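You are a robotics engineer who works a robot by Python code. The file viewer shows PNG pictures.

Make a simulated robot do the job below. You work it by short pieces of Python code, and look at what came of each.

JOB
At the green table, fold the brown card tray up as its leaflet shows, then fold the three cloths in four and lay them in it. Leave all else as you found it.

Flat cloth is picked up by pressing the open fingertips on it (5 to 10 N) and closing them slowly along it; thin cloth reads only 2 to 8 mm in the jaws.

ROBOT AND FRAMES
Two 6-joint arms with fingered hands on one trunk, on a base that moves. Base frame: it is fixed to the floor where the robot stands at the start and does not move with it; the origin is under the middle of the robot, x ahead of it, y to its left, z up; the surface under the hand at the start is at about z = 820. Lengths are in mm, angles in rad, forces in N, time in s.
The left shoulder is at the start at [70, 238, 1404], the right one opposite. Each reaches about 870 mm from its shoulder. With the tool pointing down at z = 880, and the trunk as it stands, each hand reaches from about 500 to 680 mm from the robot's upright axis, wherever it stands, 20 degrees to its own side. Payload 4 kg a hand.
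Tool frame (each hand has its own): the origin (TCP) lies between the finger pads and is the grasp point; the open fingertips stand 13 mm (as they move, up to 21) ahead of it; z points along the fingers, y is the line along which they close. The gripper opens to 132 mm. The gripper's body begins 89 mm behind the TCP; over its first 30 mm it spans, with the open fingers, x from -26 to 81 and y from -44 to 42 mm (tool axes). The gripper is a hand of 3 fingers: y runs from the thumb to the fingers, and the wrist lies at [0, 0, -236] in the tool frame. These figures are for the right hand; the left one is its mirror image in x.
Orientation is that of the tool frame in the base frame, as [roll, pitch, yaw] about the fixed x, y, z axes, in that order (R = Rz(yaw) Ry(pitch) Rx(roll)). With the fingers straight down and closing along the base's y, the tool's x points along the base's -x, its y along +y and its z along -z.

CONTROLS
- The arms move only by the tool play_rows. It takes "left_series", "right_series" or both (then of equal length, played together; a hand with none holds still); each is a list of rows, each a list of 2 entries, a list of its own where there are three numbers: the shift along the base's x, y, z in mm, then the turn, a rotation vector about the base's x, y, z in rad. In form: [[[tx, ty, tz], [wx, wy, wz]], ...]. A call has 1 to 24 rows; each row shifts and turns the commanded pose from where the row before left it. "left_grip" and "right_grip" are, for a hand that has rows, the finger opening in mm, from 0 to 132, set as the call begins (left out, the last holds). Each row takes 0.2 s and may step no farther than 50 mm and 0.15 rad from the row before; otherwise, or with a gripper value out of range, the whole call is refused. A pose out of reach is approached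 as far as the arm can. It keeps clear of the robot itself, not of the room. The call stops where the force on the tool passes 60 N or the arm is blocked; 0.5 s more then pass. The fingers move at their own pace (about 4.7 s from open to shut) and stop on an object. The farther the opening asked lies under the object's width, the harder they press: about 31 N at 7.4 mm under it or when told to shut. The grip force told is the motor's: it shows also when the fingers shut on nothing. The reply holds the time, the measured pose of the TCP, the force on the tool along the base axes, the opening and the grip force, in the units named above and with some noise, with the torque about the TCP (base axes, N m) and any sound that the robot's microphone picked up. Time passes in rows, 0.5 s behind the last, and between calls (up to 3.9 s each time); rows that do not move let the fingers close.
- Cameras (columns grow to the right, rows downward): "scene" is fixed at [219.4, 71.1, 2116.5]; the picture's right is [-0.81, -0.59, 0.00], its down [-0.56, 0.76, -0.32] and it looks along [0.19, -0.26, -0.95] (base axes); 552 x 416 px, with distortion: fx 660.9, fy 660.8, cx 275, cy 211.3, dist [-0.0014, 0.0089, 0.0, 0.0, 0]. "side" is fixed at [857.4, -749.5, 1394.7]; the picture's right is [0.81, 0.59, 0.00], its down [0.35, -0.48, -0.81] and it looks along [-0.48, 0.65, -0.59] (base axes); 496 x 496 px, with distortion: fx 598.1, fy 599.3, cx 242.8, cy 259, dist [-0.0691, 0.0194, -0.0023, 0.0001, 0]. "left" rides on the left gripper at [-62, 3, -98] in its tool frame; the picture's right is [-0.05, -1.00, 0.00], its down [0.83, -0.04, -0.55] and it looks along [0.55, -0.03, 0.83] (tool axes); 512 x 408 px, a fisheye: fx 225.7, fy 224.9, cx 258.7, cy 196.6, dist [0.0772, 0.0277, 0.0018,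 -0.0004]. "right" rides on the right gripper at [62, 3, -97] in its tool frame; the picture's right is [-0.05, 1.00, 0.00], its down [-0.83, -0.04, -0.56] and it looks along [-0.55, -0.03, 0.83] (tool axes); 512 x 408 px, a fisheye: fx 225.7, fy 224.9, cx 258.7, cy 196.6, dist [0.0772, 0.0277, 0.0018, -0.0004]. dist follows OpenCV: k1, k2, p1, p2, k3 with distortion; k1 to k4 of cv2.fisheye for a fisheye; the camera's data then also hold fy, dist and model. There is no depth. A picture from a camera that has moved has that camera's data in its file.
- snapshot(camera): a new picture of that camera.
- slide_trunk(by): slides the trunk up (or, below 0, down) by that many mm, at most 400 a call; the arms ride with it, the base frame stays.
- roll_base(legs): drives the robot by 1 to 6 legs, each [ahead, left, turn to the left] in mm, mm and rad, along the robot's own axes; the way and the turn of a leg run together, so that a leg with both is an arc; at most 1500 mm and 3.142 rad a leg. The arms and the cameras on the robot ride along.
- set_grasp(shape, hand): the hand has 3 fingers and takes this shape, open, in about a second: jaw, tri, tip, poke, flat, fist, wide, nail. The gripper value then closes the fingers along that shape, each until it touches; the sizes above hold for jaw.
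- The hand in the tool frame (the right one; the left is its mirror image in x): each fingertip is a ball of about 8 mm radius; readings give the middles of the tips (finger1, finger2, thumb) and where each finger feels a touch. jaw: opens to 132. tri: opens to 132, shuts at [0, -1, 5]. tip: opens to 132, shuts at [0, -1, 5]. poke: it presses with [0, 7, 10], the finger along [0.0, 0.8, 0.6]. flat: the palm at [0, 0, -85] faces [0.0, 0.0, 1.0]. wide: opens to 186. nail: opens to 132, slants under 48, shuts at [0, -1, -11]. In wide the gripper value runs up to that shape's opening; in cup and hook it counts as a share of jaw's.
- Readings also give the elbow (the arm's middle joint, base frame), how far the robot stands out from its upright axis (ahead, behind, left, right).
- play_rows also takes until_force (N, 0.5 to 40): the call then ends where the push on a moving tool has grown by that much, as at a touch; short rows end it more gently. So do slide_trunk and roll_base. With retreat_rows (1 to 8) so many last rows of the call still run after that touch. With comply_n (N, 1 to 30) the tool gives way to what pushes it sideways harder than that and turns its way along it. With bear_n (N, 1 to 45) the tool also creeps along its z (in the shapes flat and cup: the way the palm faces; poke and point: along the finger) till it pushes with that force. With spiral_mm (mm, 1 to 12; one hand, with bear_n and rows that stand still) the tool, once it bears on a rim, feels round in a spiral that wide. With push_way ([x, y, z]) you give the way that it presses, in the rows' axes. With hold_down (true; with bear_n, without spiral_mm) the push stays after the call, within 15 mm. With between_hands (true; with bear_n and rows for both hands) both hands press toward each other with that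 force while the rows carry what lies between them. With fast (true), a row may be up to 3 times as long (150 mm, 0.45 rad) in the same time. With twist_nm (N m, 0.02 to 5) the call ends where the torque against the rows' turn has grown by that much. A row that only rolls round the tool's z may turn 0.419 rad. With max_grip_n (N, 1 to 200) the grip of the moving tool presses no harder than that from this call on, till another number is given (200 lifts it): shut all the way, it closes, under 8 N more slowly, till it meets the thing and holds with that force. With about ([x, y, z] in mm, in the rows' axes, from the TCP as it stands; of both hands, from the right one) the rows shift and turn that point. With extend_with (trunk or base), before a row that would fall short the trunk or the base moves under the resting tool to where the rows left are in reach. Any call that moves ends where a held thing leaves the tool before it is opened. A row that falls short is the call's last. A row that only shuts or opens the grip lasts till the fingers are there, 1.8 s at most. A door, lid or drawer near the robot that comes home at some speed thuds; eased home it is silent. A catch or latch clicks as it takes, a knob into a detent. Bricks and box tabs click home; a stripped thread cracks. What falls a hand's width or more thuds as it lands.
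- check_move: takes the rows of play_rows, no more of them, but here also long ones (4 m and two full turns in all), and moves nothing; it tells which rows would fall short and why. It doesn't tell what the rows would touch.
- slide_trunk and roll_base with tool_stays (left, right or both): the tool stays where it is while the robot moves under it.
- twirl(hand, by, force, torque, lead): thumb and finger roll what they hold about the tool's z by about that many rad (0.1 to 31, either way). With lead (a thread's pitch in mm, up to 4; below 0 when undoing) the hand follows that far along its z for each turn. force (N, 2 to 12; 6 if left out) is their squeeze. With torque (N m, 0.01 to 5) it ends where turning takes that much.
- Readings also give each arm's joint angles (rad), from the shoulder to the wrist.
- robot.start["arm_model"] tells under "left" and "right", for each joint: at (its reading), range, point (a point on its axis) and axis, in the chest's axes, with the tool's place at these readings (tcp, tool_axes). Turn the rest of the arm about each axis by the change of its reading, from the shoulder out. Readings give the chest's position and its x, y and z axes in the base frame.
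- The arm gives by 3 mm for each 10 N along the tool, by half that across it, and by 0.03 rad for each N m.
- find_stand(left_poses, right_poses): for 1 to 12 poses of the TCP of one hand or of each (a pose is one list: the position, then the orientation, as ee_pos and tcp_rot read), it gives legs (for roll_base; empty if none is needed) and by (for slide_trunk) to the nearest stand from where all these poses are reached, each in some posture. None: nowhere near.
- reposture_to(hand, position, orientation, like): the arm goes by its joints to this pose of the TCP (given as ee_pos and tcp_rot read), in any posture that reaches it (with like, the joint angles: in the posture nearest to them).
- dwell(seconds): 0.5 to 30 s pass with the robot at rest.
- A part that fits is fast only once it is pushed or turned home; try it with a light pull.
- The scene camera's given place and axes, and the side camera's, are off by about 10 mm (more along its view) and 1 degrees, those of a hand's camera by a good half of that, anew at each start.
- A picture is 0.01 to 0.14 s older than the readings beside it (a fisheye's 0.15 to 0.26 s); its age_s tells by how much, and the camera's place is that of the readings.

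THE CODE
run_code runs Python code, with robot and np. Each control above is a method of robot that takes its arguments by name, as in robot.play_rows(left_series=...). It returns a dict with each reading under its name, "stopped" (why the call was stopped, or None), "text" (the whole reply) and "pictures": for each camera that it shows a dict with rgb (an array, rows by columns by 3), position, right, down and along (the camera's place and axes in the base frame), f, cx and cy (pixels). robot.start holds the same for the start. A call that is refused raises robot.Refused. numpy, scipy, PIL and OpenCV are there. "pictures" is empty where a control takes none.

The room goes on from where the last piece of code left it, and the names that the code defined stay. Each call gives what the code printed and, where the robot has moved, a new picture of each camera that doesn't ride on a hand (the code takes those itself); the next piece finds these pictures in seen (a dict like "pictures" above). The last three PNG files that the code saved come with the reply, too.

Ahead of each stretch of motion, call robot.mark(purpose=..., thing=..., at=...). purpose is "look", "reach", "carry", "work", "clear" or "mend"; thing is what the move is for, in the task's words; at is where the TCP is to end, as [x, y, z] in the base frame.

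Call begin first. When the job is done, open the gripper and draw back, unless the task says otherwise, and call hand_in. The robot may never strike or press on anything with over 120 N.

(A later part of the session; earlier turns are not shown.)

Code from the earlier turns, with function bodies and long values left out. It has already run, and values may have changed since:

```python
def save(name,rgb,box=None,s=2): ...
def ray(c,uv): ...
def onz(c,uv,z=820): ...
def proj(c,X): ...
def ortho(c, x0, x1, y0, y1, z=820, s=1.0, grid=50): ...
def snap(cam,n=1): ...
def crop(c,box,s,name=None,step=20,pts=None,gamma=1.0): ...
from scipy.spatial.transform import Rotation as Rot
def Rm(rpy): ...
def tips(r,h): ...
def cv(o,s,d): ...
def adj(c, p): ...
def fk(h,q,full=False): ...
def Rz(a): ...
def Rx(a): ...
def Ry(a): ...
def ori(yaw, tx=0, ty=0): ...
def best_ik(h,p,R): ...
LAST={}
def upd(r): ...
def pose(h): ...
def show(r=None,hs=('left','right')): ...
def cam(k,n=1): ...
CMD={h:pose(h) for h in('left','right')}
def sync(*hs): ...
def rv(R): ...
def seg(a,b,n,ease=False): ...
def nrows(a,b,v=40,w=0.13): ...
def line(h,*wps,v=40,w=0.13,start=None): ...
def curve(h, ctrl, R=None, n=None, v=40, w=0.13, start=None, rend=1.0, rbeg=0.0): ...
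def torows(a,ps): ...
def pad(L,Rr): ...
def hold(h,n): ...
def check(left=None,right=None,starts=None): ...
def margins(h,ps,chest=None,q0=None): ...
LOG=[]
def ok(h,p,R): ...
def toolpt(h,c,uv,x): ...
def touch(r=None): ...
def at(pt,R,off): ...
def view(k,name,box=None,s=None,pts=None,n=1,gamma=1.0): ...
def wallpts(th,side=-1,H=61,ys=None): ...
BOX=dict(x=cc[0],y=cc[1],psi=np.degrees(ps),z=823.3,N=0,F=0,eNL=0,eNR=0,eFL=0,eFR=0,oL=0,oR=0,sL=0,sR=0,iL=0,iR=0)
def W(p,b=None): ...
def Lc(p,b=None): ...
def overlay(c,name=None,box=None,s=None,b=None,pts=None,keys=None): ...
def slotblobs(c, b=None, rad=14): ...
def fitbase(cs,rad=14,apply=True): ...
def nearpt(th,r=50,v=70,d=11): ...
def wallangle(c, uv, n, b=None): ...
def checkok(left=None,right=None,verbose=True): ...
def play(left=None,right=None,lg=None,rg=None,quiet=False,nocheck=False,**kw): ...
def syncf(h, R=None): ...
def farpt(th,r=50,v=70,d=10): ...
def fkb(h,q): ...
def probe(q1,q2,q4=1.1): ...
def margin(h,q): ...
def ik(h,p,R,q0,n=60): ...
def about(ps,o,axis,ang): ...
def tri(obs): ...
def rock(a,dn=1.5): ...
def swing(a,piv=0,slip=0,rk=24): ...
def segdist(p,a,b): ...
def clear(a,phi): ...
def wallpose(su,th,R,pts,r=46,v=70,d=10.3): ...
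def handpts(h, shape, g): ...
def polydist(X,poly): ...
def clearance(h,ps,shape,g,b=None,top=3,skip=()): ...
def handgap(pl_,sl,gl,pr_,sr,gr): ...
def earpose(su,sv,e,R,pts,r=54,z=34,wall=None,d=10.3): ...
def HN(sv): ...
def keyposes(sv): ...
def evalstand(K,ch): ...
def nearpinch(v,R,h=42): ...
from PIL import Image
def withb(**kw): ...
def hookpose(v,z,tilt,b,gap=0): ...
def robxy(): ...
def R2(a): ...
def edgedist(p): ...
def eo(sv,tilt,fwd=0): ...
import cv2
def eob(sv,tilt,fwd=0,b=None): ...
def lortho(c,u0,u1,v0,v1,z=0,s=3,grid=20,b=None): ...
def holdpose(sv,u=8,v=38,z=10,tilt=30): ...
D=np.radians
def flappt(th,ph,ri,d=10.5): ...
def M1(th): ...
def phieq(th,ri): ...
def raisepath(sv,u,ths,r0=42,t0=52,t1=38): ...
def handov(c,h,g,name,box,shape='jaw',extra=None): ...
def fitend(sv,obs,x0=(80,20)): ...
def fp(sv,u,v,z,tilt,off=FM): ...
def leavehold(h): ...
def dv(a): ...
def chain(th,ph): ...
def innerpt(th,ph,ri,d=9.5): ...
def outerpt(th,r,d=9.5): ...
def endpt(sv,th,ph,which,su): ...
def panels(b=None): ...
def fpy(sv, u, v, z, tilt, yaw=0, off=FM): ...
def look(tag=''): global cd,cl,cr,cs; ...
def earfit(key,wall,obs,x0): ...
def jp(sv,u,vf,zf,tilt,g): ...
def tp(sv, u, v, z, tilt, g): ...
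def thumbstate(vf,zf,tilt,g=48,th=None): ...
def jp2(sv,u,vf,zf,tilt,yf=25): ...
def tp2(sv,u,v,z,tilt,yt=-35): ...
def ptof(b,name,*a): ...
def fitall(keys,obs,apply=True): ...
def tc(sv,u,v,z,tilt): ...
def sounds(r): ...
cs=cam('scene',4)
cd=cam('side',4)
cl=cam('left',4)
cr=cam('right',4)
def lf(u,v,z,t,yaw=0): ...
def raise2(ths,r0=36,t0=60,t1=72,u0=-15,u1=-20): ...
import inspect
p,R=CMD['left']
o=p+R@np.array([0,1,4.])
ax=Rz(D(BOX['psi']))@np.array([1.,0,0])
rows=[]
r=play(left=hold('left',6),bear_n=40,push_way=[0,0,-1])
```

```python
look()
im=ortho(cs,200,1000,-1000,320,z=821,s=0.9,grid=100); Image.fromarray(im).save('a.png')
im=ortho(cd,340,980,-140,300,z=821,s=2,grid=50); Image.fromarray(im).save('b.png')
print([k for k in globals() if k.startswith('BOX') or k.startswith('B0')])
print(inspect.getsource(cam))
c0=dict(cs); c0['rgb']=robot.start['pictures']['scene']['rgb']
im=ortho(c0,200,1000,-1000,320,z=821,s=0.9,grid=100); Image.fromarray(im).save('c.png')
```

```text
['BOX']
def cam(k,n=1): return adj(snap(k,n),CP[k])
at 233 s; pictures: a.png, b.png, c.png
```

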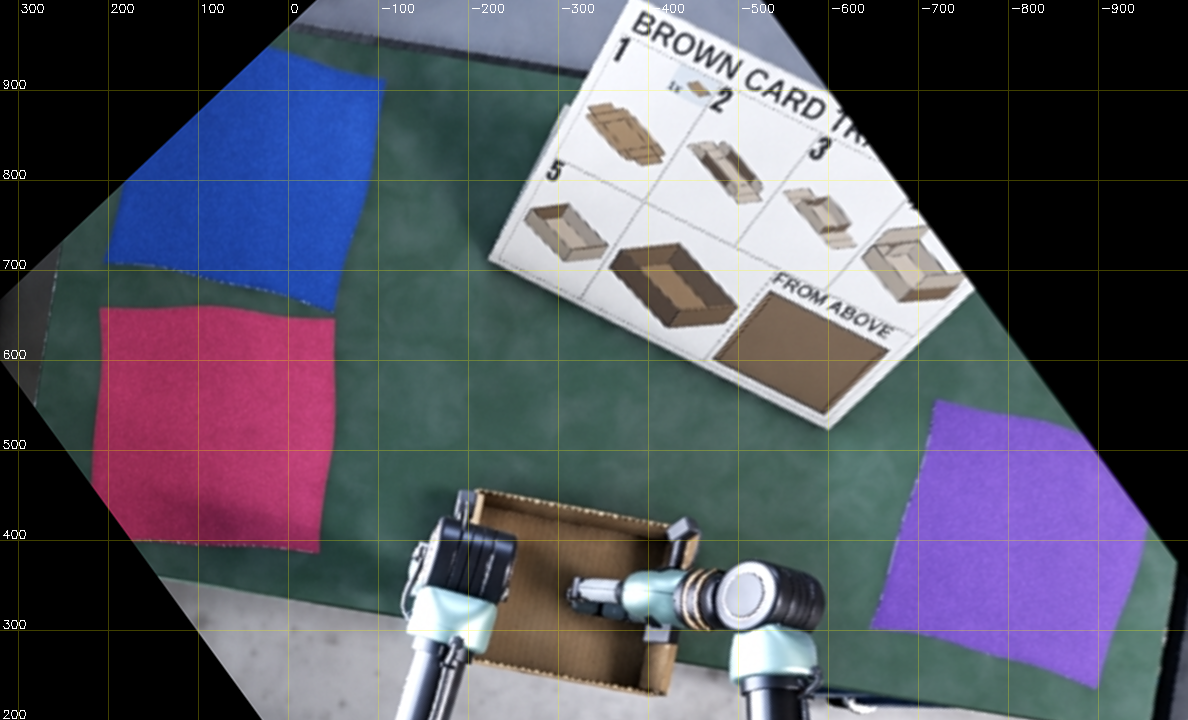

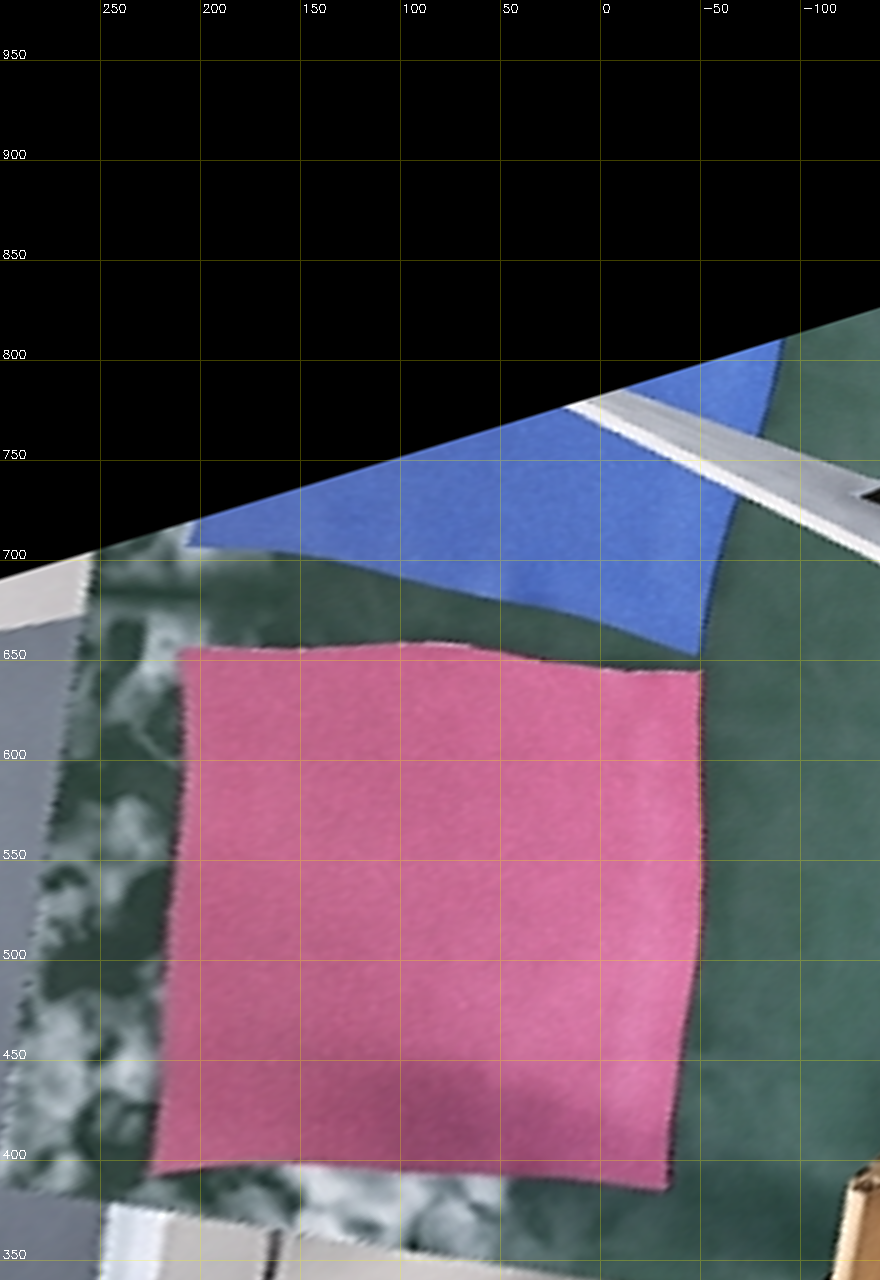

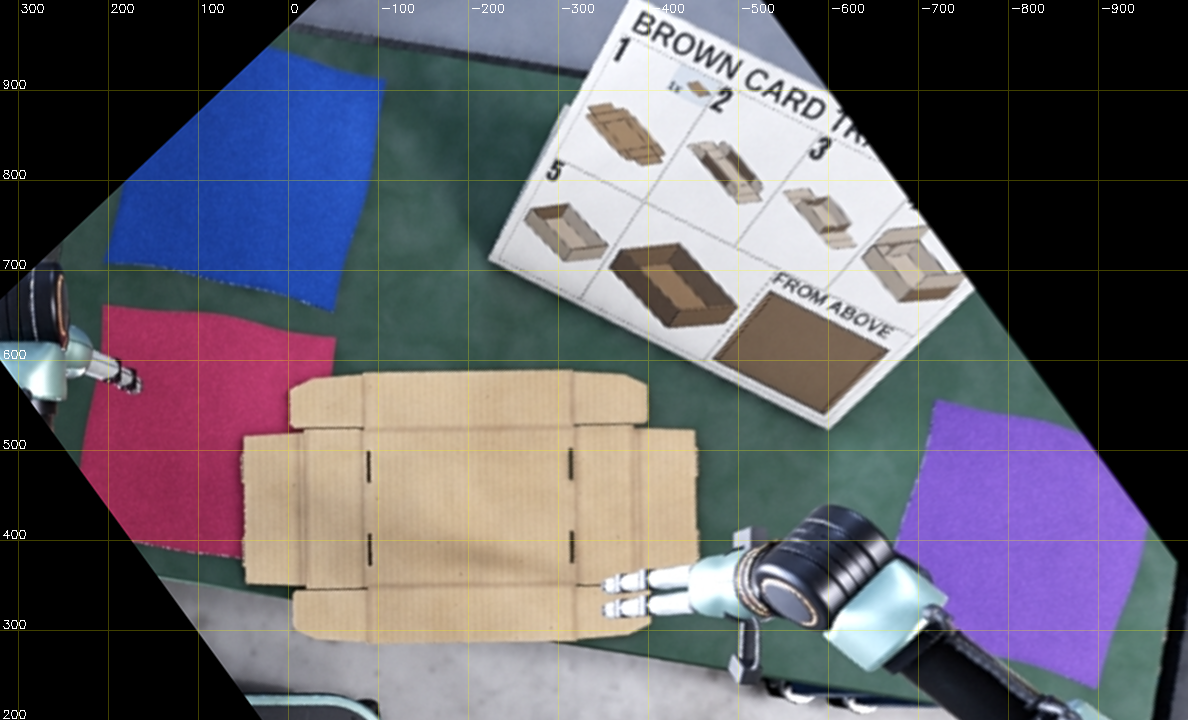

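```python
import json
def P6(p,R): return [float(x) for x in p]+[float(x) for x in Rot.from_matrix(R).as_euler('xyz')]
def fs(L=None,Rr=None):
    k={}
    if L: k['left_poses']=[P6(*x) for x in L]
    if Rr: k['right_poses']=[P6(*x) for x in Rr]
    r=robot.find_stand(**k)
    return r
xy,hd=robxy()
def rp(x,y,z): 
    xy,hd=robxy(); return np.r_[xy+R2(hd)@np.array([x,y]),z]
def ro(yaw,tx=0,ty=0):
    xy,hd=robxy(); return Rz(hd)@ori(yaw,tx,ty)
import time
for half in (85,100,120):
    for span in (0,130,240):
        L=[(rp(580-span,half,830),ro(0)),(rp(580,half,830),ro(0))]
        Rr=[(rp(580-span,-half,830),ro(180)),(rp(580,-half,830),ro(180))]
        t0=time.time(); r=fs(L,Rr)
        print(half,span,{k:v for k,v in r.items() if k not in('pictures','text')},round(time.time()-t0,1))
print(r['text'])
```

```text
85 0 {'stopped': None, 'legs': None, 'by': None} 0.6
85 130 {'stopped': None, 'legs': None, 'by': None} 0.5
85 240 {'stopped': None, 'legs': None, 'by': None} 0.5
100 0 {'stopped': None, 'legs': None, 'by': None} 0.6
100 130 {'stopped': None, 'legs': None, 'by': None} 0.5
100 240 {'stopped': None, 'legs': None, 'by': None} 0.5
120 0 {'stopped': None, 'legs': None, 'by': None} 0.6
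120 130 {'stopped': None, 'legs': None, 'by': None} 0.6
120 240 {'stopped': None, 'legs': None, 'by': None} 0.6
legs: None
by: None
at 233 s; pictures: scene, side
```

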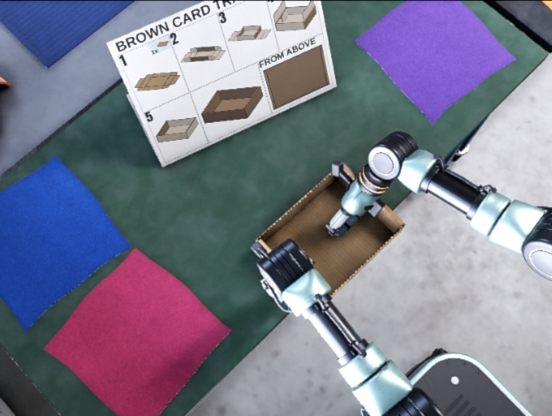

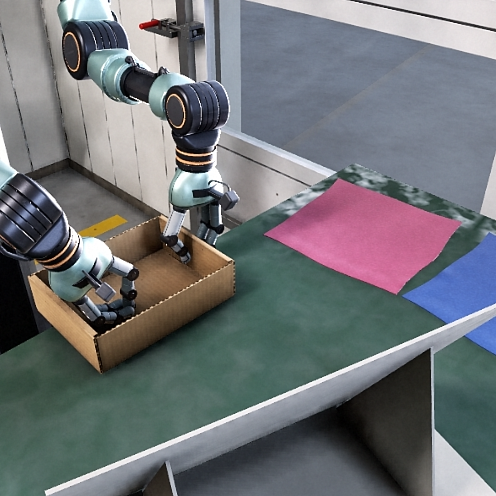

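```python
import re
def cm(L,Rr):
    L,Rr,n=pad(L,Rr); k={}
    if L: k['left_series']=torows(pose('left'),L)
    if Rr: k['right_series']=torows(pose('right'),Rr)
    return robot.check_move(**k)['text']
L=[(rp(520,300,900),ro(0))]+[(rp(450,300-15*i,830),ro(0)) for i in range(0,18)]
Rr=[(rp(520,-300,900),ro(180))]
print(cm(L,Rr))
```

```text
left hand would fall short: row 11, 12, 13, 14, 15, 16, 17, 18, 19 (row 11: the arm would meet the robot's body; short by 18.0 mm and 0.0 rad; no clear posture reaches the last pose from here; it does with the base 0.0 mm ahead and -200.0 to the left; with extend_with the robot looks for a place from which the rows are in reach)
left fingertips at the last pose, as now bent (base frame): [[218.0, -243.0, 806.0], [194.0, -238.0, 806.0], [202.0, -260.0, 807.0]]
right fingertips at the last pose, as now bent (base frame): [[213.0, -591.0, 885.0], [190.0, -585.0, 886.0], [203.0, -579.0, 883.0]]
at 233 s; pictures: scene, side
```

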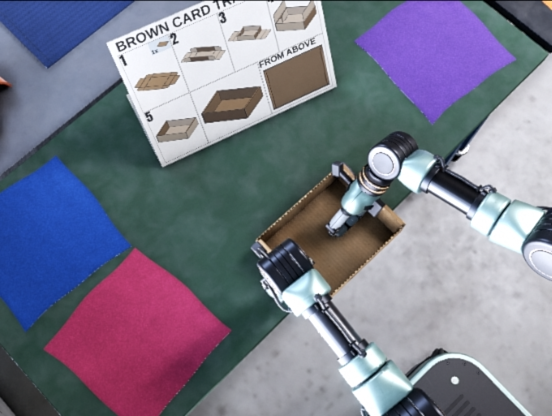

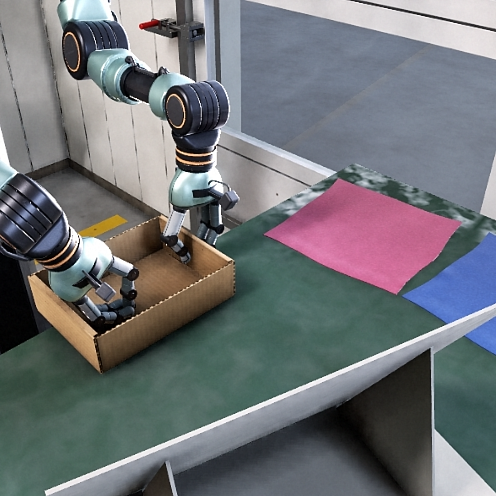

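```python
def ymin(x,z,R=None):
    R=ro(0) if R is None else R
    ys=[260-12*i for i in range(0,22)]
    L=[(rp(520,300,900),ro(0))]+[(rp(x,y,z),R) for y in ys]
    Rr=[(rp(520,-330,900),ro(180))]
    t=cm(L,Rr)
    m=re.search(r'left hand would fall short: row ([\d, ]+)\(row \d+: ([^;]+)',t)
    if not m: return ys[-1],''
    rows=[int(a) for a in m.group(1).replace(',',' ').split()]
    k=rows[0]-2
    return (ys[k-1] if k>0 else None), m.group(2)[:14]
t0=time.time()
for z in (730,830,930,1030,1130):
    print(z,[(x,)+ymin(x,z)[:1] for x in (380,440,480,520,560,590,620,650,680)],round(time.time()-t0))
```

```text
730 [(380, 176), (440, 164), (480, 164), (520, 116), (560, 164), (590, None), (620, None), (650, None), (680, None)] 3
830 [(380, 200), (440, 188), (480, 176), (520, 164), (560, 128), (590, 56), (620, 128), (650, None), (680, None)] 5
930 [(380, None), (440, None), (480, 200), (520, 176), (560, 140), (590, 116), (620, 68), (650, 68), (680, None)] 7
1030 [(380, None), (440, None), (480, None), (520, None), (560, None), (590, None), (620, 80), (650, 8), (680, 92)] 9
1130 [(380, None), (440, None), (480, None), (520, None), (560, None), (590, None), (620, None), (650, None), (680, None)] 12
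at 233 s; pictures: scene, side
```

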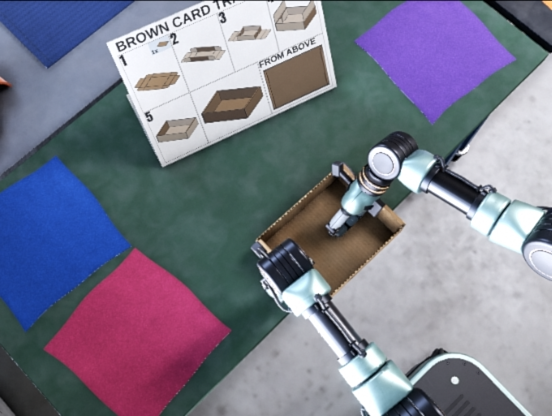

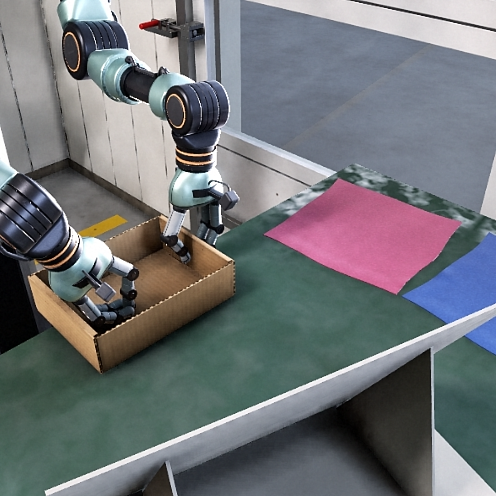

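```python
seen_=set()
for t in LOG:
    d=dict(l.split(': ',1) for l in t.split('\n') if ': ' in l)
    for h in('left','right'):
        k=(d.get(h+'_shape'),round(float(d.get(h+'_finger_gap',0))/4))
        if k not in seen_ and d.get(h+'_touch','[-, -, -]') in('[-, -, -]',) :
            seen_.add(k); print(h,d.get(h+'_shape'),d.get(h+'_finger_gap'),d.get(h+'_fingertips'))
```

```text
left nail 40.3 [[-12.2, 27.1, -11.3], [12.1, 27.6, -10.8], [0.1, -29.4, -12.0]]
right jaw 0.0 [[12.2, -0.3, 3.0], [-12.3, 0.2, 2.6], [0.1, -2.5, 0.8]]
left nail 48.6 [[-12.1, 31.6, -11.0], [12.6, 32.4, -11.0], [0.4, -32.3, -11.7]]
right jaw 34.4 [[11.5, 25.9, 5.2], [-11.4, 26.9, 6.6], [0.1, -27.5, 3.7]]
left nail 9.7 [[-12.0, 11.5, -10.8], [12.3, 12.3, -11.1], [0.2, -14.0, -12.2]]
right jaw 21.6 [[12.4, 18.0, 5.1], [-11.5, 18.8, 5.0], [-0.2, -19.3, 4.7]]
right jaw 13.4 [[12.1, 14.8, 5.2], [-12.4, 14.4, 5.3], [0.0, -16.1, 4.4]]
right jaw 47.9 [[11.1, 31.8, 5.3], [-11.7, 32.2, 5.8], [0.3, -33.3, 3.7]]
right jaw 40.5 [[12.4, 28.3, 4.4], [-12.6, 27.1, 4.9], [-0.3, -28.9, 4.3]]
left jaw 54.0 [[-11.8, 34.1, 5.1], [12.6, 35.0, 5.6], [-0.6, -34.7, 3.9]]
at 233 s; pictures: none, as the robot has not moved
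```

```python
xy,hd=robxy()
RP=ro(-90)
pr=rp(600,-125,935)
robot.mark(purpose='clear',thing='card tray: ease the press, lift the holding hand out',at=[float(v) for v in pr])
p,R=pose('right'); CMD['right']=(p-np.array([0,0,10.]),R)
p,R=pose('left'); CMD['left']=(p-np.array([0,0,20.]),R)
a=CMD['right']
Rr=line('right',(a[0]+[0,0,14],None),v=14)
Rr+=curve('right',[a[0]+[0,0,100],a[0]+[0,0,120],pr],RP,start=Rr[-1],v=30,rbeg=0.22)
L=line('left',(CMD['left'][0]+[0,0,21],None),v=7)
print(len(Rr),[clearance('right',q,'jaw',0,BOX) for q in Rr[1:8]] if False else '')
print([handgap(pose('left'),'jaw',12,q,'jaw',0)[0] for q in Rr])
print(checkok(L,Rr))
for q in Rr: print(np.round(Lc(q[0]),0), round(float(np.degrees(np.arccos(-q[1][2,2]))),1))
```

```text
17 
[92.6, 89.9, 88.2, 88.0, 89.0, 91.6, 96.4, 103.8, 113.1, 123.9, 136.1, 140.2, 140.1, 141.1, 143.4, 147.4, 153.2]
True
[  7. -27.  11.] 27.8
[  7. -27.  23.] 27.8
[  7. -27.  35.] 27.8
[  7. -27.  46.] 27.8
[  7. -28.  58.] 27.0
[  7. -30.  70.] 25.1
[  7. -33.  81.] 23.1
[  7. -38.  92.] 21.1
[  8. -47. 100.] 18.9
[  8. -57. 106.] 16.7
[  8. -69. 109.] 14.5
[  9. -80. 111.] 12.1
[  9. -92. 112.] 9.8
[   9. -104.  112.] 7.4
[  10. -116.  112.] 4.9
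[  10. -128.  112.] 2.5
[  10. -140.  112.] 0.0
at 233 s; pictures: scene, side
```

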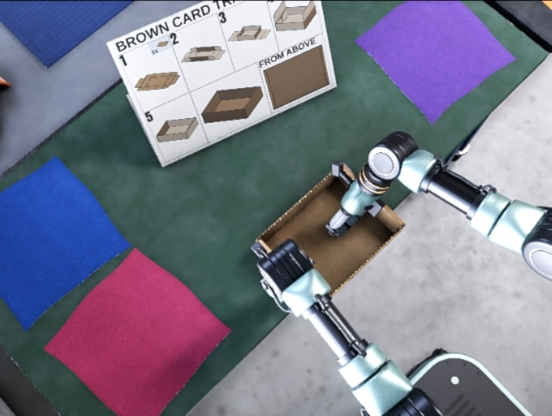

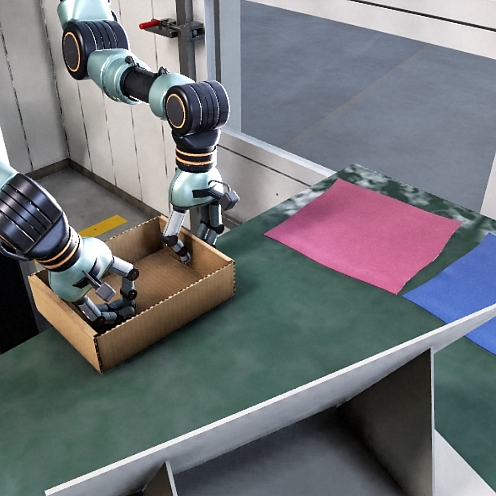

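```python
print([clearance('right',q,'jaw',0,BOX,1,('floor',))[0] for q in Rr[:12]])
L=line('left',(CMD['left'][0]+[0,0,20],None),v=7)
r=play(left=L,right=Rr)
print(sounds(r))
```

```text
[(-7.1, 'base', 'f2d0'), (4.8, 'base', 'f2d0'), (16.7, 'base', 'f2d0'), (24.1, 'iR', 'f2p1'), (29.2, 'iR', 'f2p0'), (35.5, 'iR', 'f2p0'), (41.9, 'iR', 'f2m2'), (44.1, 'iR', 'f2m0'), (44.4, 'iR', 'f2m0'), (44.2, 'iR', 'f2m0'), (40.1, 'iR', 'f2d0'), (35.5, 'iR', 'f2d0')]
t 236.6 stopped: None
  left [ 346.5 -174.9  847.1] [-3.047  0.007  2.953] F [ 0.8 -0.5  4.1] T [0.05 0.   0.  ] gap 13.4 31.1
  right [ 315.6 -435.4  930.9] [-3.142  0.012  1.351] F [0.  0.1 0.1] T [-0.01  0.    0.  ] gap 0.0 3.2
  > left_touch: [[-12.1, -4.9, 2.1], [12.0, -5.2, 4.4], [0.4, -14.4, 1.1]]
  > left joints allow a turn about the tool's z of: [4.538, -1.222]
  > right joints allow a turn about the tool's z of: [2.793, -2.967]
[]
at 237 s; pictures: scene, side
```

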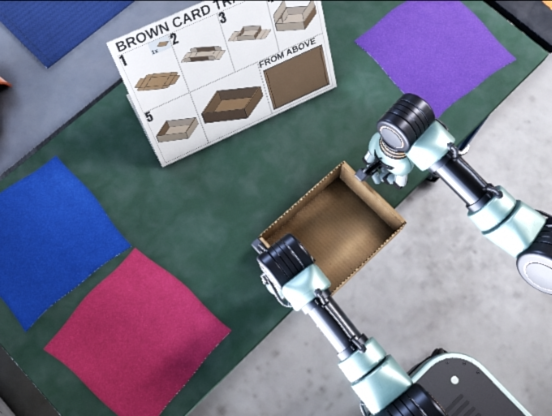

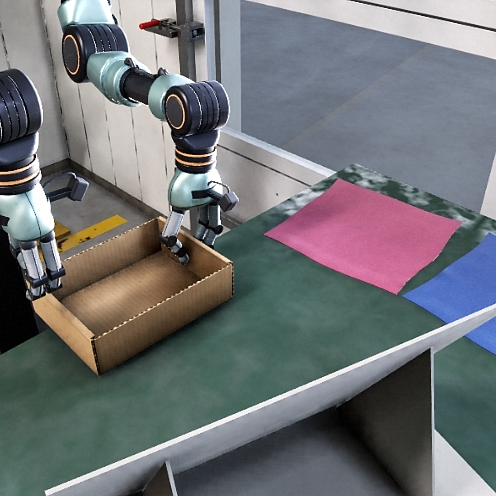

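```python
sync('right')
xy,hd=robxy(); d=R2(hd)@np.array([95,65.])
robot.mark(purpose='carry',thing='card tray: slide it back well onto the table',at=[float(v) for v in pose('left')[0]+np.r_[d,0]])
r=upd(robot.roll_base(legs=[[95,65,0]])); LOG.append(r['text']); show(r); print(robxy())
sync('right')
look()
b=withb(x=BOX['x']+d[0],y=BOX['y']+d[1]) if 'withb' in globals() else None
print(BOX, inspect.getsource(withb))
```

```text
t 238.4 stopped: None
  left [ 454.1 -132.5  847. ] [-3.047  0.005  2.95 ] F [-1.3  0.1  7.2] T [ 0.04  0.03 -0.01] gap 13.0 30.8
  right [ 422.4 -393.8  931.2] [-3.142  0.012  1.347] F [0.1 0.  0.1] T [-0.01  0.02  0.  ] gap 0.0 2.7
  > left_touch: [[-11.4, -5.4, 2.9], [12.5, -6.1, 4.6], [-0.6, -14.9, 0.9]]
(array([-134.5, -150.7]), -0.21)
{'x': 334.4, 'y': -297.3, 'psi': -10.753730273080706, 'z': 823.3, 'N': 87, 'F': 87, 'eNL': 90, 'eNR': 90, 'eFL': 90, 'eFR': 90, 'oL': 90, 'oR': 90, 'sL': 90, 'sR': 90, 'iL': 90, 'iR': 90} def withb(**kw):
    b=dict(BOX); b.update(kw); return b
at 238 s; pictures: scene, side
```

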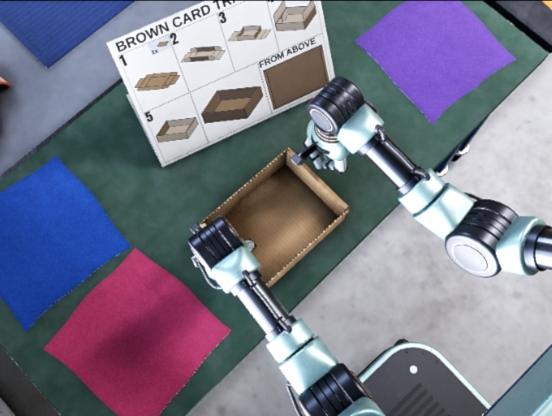

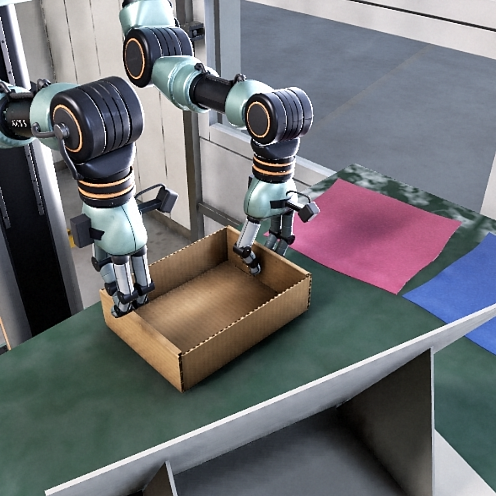

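```python
BOX.update(x=442.0,y=-255.0)
def hsvmask(im,col):
    h=cv2.cvtColor(np.ascontiguousarray(im).astype(np.uint8),cv2.COLOR_RGB2HSV).astype(float); H,S,V=h[...,0]*2,h[...,1]/255,h[...,2]/255
    if col=='pink': m=((H>305)&(H<355))&(S>0.25)&(V>0.12)
    elif col=='blue': m=((H>208)&(H<240))&(S>0.42)&(V>0.15)
    else: m=((H>245)&(H<290))&(S>0.25)&(V>0.15)
    return m.astype(np.uint8)
def outline(c,col,x0,x1,y0,y1,z=821.5,s=2):
    im=ortho(c,x0,x1,y0,y1,z,s,0); m=hsvmask(im,col)
    m=cv2.morphologyEx(m,cv2.MORPH_OPEN,np.ones((3,3),np.uint8))
    cn,_=cv2.findContours(m,cv2.RETR_EXTERNAL,cv2.CHAIN_APPROX_NONE)
    k=max(cn,key=cv2.contourArea)[:,0].astype(float)
    return np.c_[x1-k[:,1]/s,y1-k[:,0]/s]
def corners(P,psi):
    Q=P@R2(D(psi)); out={}
    for nm,d in (('NR',(-1,-1)),('FR',(1,-1)),('FL',(1,1)),('NL',(-1,1))): out[nm]=P[(Q@np.array(d)).argmax()].round(1)
    return out
def spans(P,psi,org,vs=None,us=None):
    Q=(P-org)@R2(D(psi)); out=[]
    for v in vs or []:
        q=Q[np.abs(Q[:,1]-v)<1.0,0]; out.append(('v',v,round(q.min(),1),round(q.max(),1),'mid',round((q.min()+q.max())/2,1)) if len(q) else None)
    for u in us or []:
        q=Q[np.abs(Q[:,0]-u)<1.0,1]; out.append(('u',u,round(q.min(),1),round(q.max(),1),'mid',round((q.min()+q.max())/2,1)) if len(q) else None)
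    for o in out: print('  ',None if o is None else [float(x) if not isinstance(x,str) else x for x in o])
cs=cam('scene',3); cd=cam('side',3)
for c in (cs,cd):
    P=outline(c,'pink',340,720,-100,280); print(corners(P,-3)); spans(P,-3,np.array([522,84.]),[-115,-60,0,60,115],[-100,0,100])
overlay(cs,'a.png',(150,100,400,330))
```

```text
{'NR': array([386., -33.]), 'FR': array([646., -51.]), 'FL': array([658., 209.]), 'NL': array([400.5, 175.5])}
   ['v', -115.0, -129.7, 131.2, 'mid', 0.8]
   ['v', -60.0, -126.1, 132.3, 'mid', 3.1]
   ['v', 0.0, -128.2, 139.2, 'mid', 5.5]
   ['v', 60.0, -126.4, 134.1, 'mid', 3.9]
   ['v', 115.0, -89.6, 131.2, 'mid', 20.8]
   ['u', -100.0, -125.4, 106.5, 'mid', -9.5]
   ['u', 0.0, -135.7, 131.7, 'mid', -2.0]
   ['u', 100.0, -130.5, 130.0, 'mid', -0.3]
{'NR': array([442., -39.]), 'FR': array([643.5, -52. ]), 'FL': array([655. , 207.5]), 'NL': array([396.5, 223. ])}
   ['v', -115.0, -75.6, 128.7, 'mid', 26.6]
   ['v', -60.0, -111.5, 130.8, 'mid', 9.6]
   ['v', 0.0, -94.2, 136.2, 'mid', 21.0]
   ['v', 60.0, -126.3, 131.1, 'mid', 2.4]
   ['v', 115.0, -133.2, 128.1, 'mid', -2.6]
   ['u', -100.0, -78.8, 131.4, 'mid', 26.3]
   ['u', 0.0, -136.2, 131.2, 'mid', -2.5]
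   ['u', 100.0, -131.0, 130.0, 'mid', -0.5]
at 238 s; pictures: a.png
```

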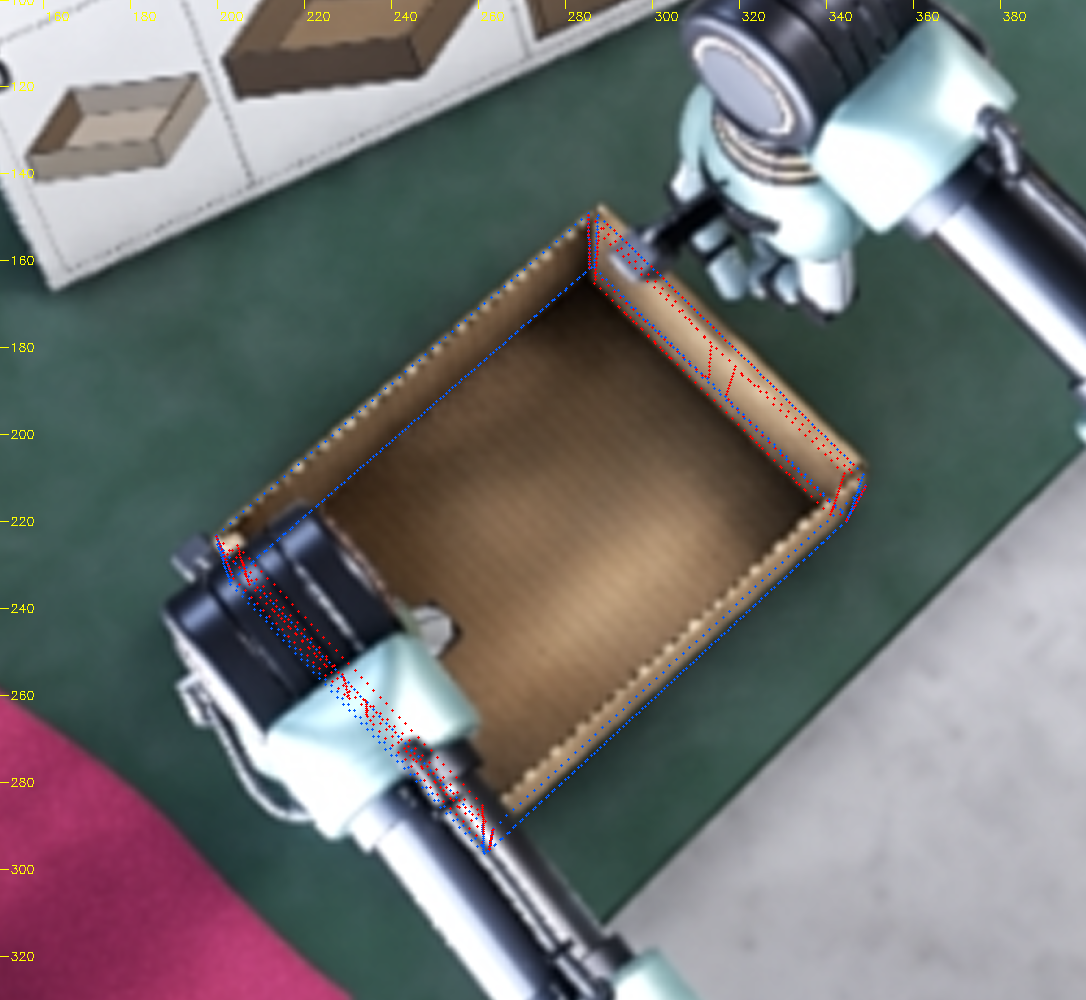

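```python
def bad_rows(t):
    out={}
    for h in('left','right'):
        m=re.search(h+r' hand would fall short: row ([\d, ]+)\(row \d+: ([^;]+)',t)
        out[h]=([int(a) for a in m.group(1).replace(',',' ').split()],m.group(2)) if m else ([], '')
    return out
def xr(z,y,tx=0,lean=0,xs=None):
    xs=xs or list(range(500,780,12))[:22]
    L=[(rp(580,200,900),ro(-90))]+[(rp(x,y,z),ro(-90,tx,-lean)) for x in xs]
    Rr=[(rp(580,-200,900),ro(-90))]+[(rp(x,-y,z),ro(-90,tx,lean)) for x in xs]
    b=bad_rows(cm(L,Rr)); ok=[x for i,x in enumerate(xs) if i+2 not in b['left'][0] and i+2 not in b['right'][0]]
    return (ok[0],ok[-1]) if ok else None
for z in (833,873,913,953,993,1033):
    print(z,[(tx,ln,xr(z,111-ln*0.4,tx,ln,list(range(440+int(tx*4),440+int(tx*4)+12*22,12)))) for tx,ln in((0,0),(20,0),(0,10),(20,10),(20,20))])
```

```text
833 [(0, 0, (608, 632)), (20, 0, (688, 700)), (0, 10, (572, 632)), (20, 10, (652, 712)), (20, 20, (544, 700))]
873 [(0, 0, (608, 644)), (20, 0, (688, 724)), (0, 10, (572, 656)), (20, 10, (652, 724)), (20, 20, (580, 724))]
913 [(0, 0, (620, 668)), (20, 0, (700, 736)), (0, 10, (572, 668)), (20, 10, (652, 748)), (20, 20, (604, 736))]
953 [(0, 0, (620, 668)), (20, 0, (700, 748)), (0, 10, (572, 680)), (20, 10, (652, 760)), (20, 20, (604, 748))]
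993 [(0, 0, (620, 680)), (20, 0, (700, 760)), (0, 10, (584, 692)), (20, 10, (652, 760)), (20, 20, (592, 760))]
1033 [(0, 0, (632, 692)), (20, 0, (700, 772)), (0, 10, (632, 692)), (20, 10, (652, 772)), (20, 20, (592, 772))]
at 238 s; pictures: scene, side
```

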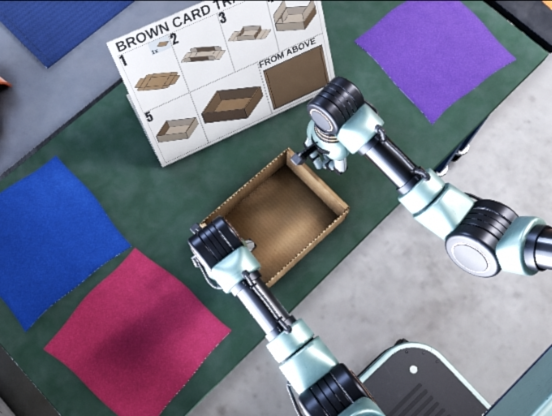

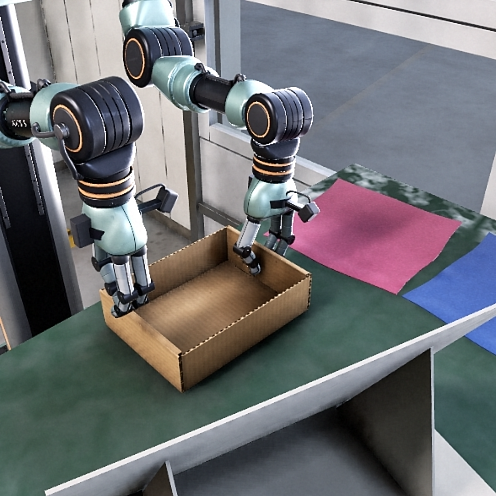

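```python
pl=rp(640,112,927); pr=rp(640,-112,927); RP=ro(-90,1)
robot.mark(purpose='clear',thing='card tray: let go and rise',at=[float(v) for v in pl])
p,R=pose('left'); CMD['left']=(p-np.array([0,0,3.]),R); a=CMD['left']
sh=-9*R[:,1]
L=seg(a,(a[0]+sh+[0,0,4],R),5)
L+=curve('left',[L[-1][0]+[0,0,60],L[-1][0]+[0,0,85],pl],RP,start=L[-1],v=30,rbeg=0.2,w=0.15)
Rr=curve('right',[pr],RP,n=8)
print(len(L),[clearance('left',q,'jaw',50,BOX,1,('base',))[0] for q in L[4:14]])
print([handgap(q,'jaw',50,Rr[-1],'jaw',50)[0] for q in L])
print(checkok(L,Rr))
```

```text
19 [(12.7, 'table', 'f2d0'), (18.2, 'oL', 'f1d0'), (18.1, 'oL', 'f1d0'), (17.7, 'oL', 'f1d0'), (15.4, 'oL', 'f1d0'), (12.5, 'oL', 'f1d0'), (12.2, 'oL', 'f1d0'), (15.2, 'oL', 'f1d0'), (19.4, 'oL', 'f1d0'), (23.4, 'oL', 'f1d0')]
[147.4, 145.9, 144.5, 143.1, 141.7, 141.0, 139.2, 137.6, 136.5, 133.3, 121.5, 110.1, 99.1, 88.9, 79.5, 71.2, 64.1, 58.4, 54.0]
True
at 238 s; pictures: scene, side
```

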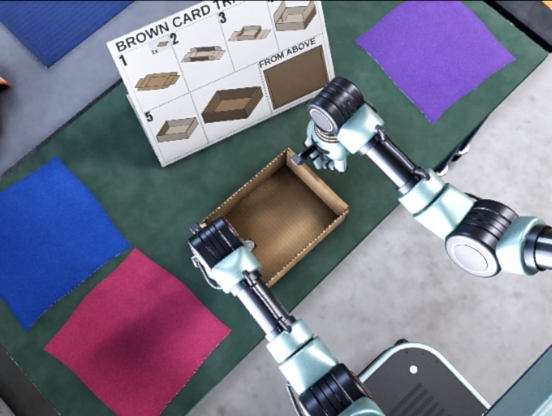

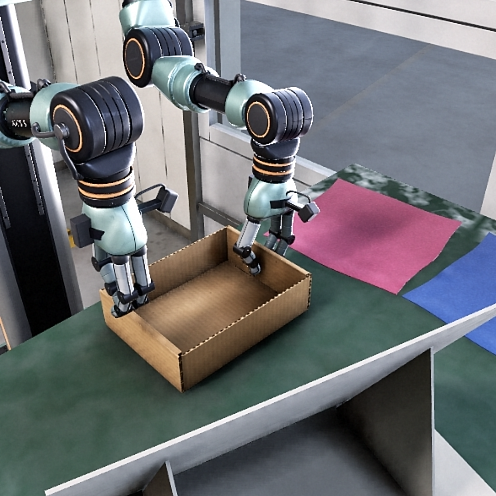

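```python
r=play(left=L,right=Rr,lg=50,rg=50)
print(sounds(r)); sync(); print(LAST['chest position'])
print(LAST['left_fingertips'],LAST['right_fingertips'])
look()
crop(cd,(60,190,340,400),4,'a.png'); crop(cl,(0,0,512,408),2,'b.png'); crop(cr,(0,0,512,408),2,'c.png')
```

```text
t 243.5 stopped: None
  left [ 515.1 -173.8  929.7] [3.122 0.    1.358] F [-0.2 -0.1  0.4] T [ 0.02 -0.03  0.  ] gap 51.0 0.0
  right [ 469.  -392.5  926.2] [3.124 0.    1.356] F [0.  0.  0.1] T [-0.01  0.    0.01] gap 49.0 0.1
  > left joints allow a turn about the tool's z of: [3.142, -2.793]
  > right joints allow a turn about the tool's z of: [2.793, -3.142]
[]
[-129.0, -147.7, 1345.1]
[[-12.2, 32.8, 5.0], [12.6, 33.5, 4.6], [0.2, -34.4, 3.7]] [[12.0, 32.3, 4.6], [-11.9, 32.6, 5.9], [-0.4, -33.2, 3.9]]
at 244 s; pictures: scene, side, a.png, b.png, c.png
```

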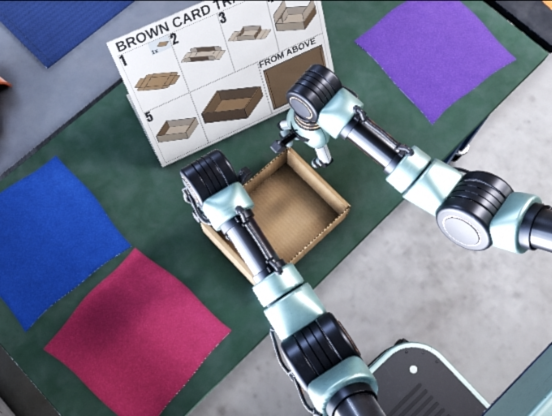

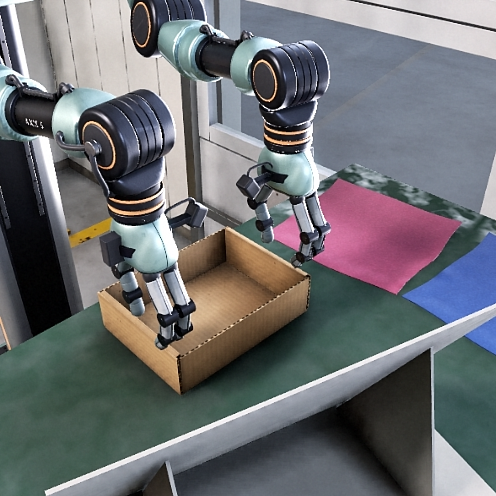

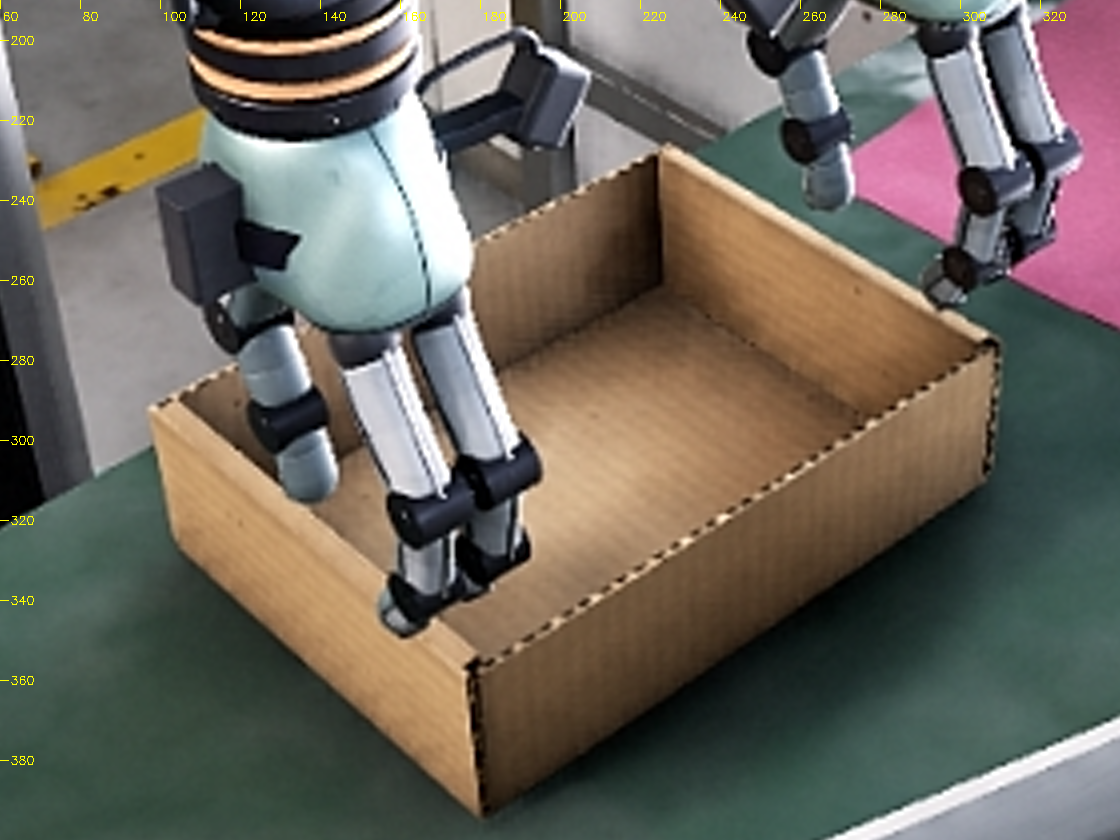

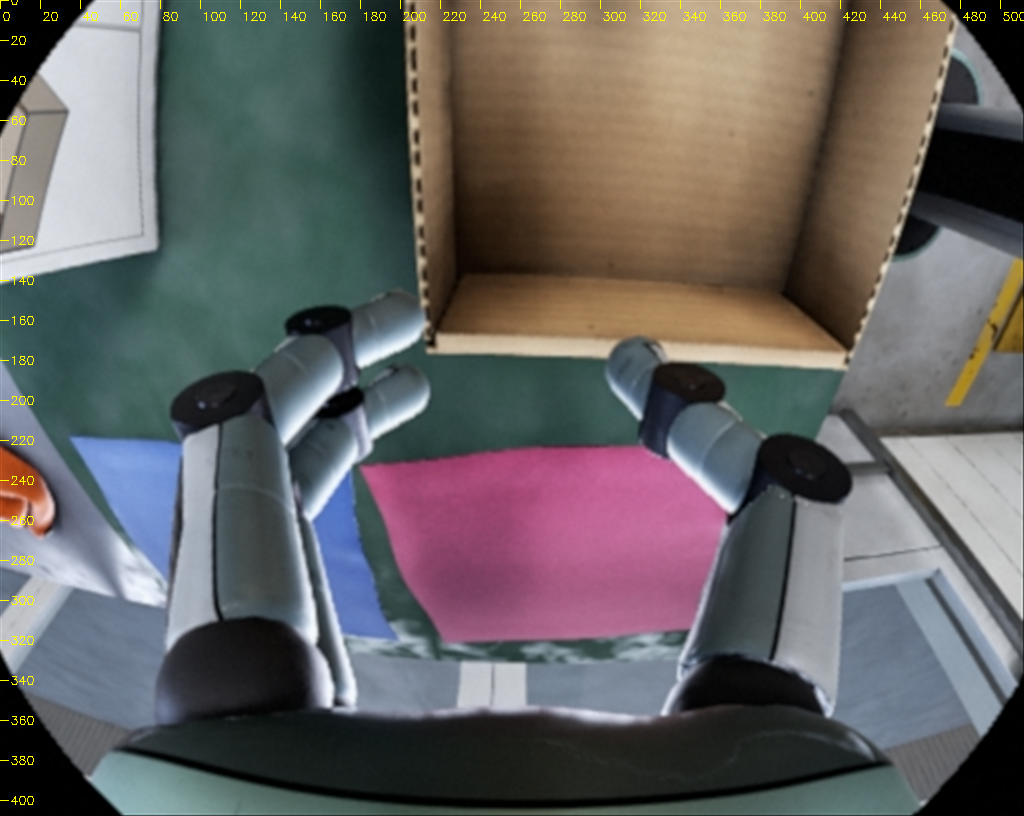

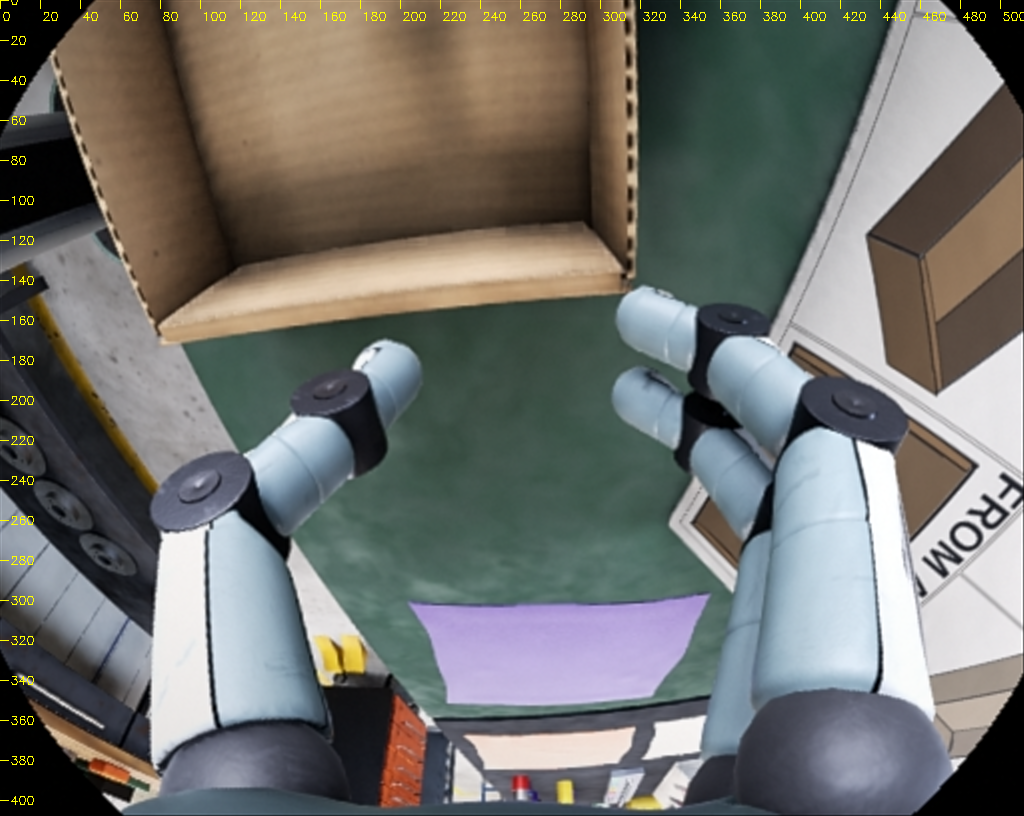

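```python
for uv in [(67,160),(160,213),(110,188),(205,217),(240,233),(118,216)]:
    print(uv,np.round(onz(cd,uv,0)))
for uv in [(415,208),(460,270),(500,370)]:
    print('L',uv,np.round(onz(cl,uv,0)))
def legto(x,y,hdeg):
    xy,hd=robxy(); th=D(hdeg)-hd; d=R2(-hd)@(np.array([x,y])-xy)
    k=1 if abs(th)<1e-6 else (th/2)/np.sin(th/2)
    v=k*(R2(-th/2)@d); return [float(v[0]),float(v[1]),float(th)]
print(legto(-116.7,115.2,-3))
```

```text
(67, 160) [[-1514.   959.     0.]]
(160, 213) [[-766.  855.    0.]]
(110, 188) [[-1114.   883.     0.]]
(205, 217) [[-581.  946.    0.]]
(240, 233) [[-382.  934.    0.]]
(118, 216) [[-901.  728.    0.]]
L (415, 208) [[-344.  688.    0.]]
L (460, 270) [[-1123.  1574.     0.]]
L (500, 370) [[-10748.  14031.      0.]]
[-17.25072328540168, 266.2062365544497, 0.15764012244017012]
at 244 s; pictures: none, as the robot has not moved
```

```python
robot.mark(purpose='reach',thing='pink cloth, middle line',at=[528,193,835])
r=upd(robot.roll_base(legs=[legto(-116.7,115.2,-3)])); LOG.append(r['text']); show(r); print(robxy(),np.degrees(robxy()[1])); sync()
look()
for c,nm in((cl,'a.png'),(cr,'b.png')):
    Image.fromarray(ortho(c,360,720,-100,280,821.5,2.5,50)).save(nm)
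```

```text
t 245.9 stopped: None
  left [528.1 195.5 929.5] [3.122 0.002 1.52 ] F [ 0.  -0.1  0.2] T [0.01 0.   0.  ] gap 51.0 0.0
  right [518.1 -27.7 926.5] [3.124 0.    1.518] F [0.  0.1 0. ] T [-0.02  0.    0.  ] gap 49.0 0.1
(array([-115.4,  116.8]), -0.044) -2.521014298575622
at 246 s; pictures: scene, side, a.png, b.png
```

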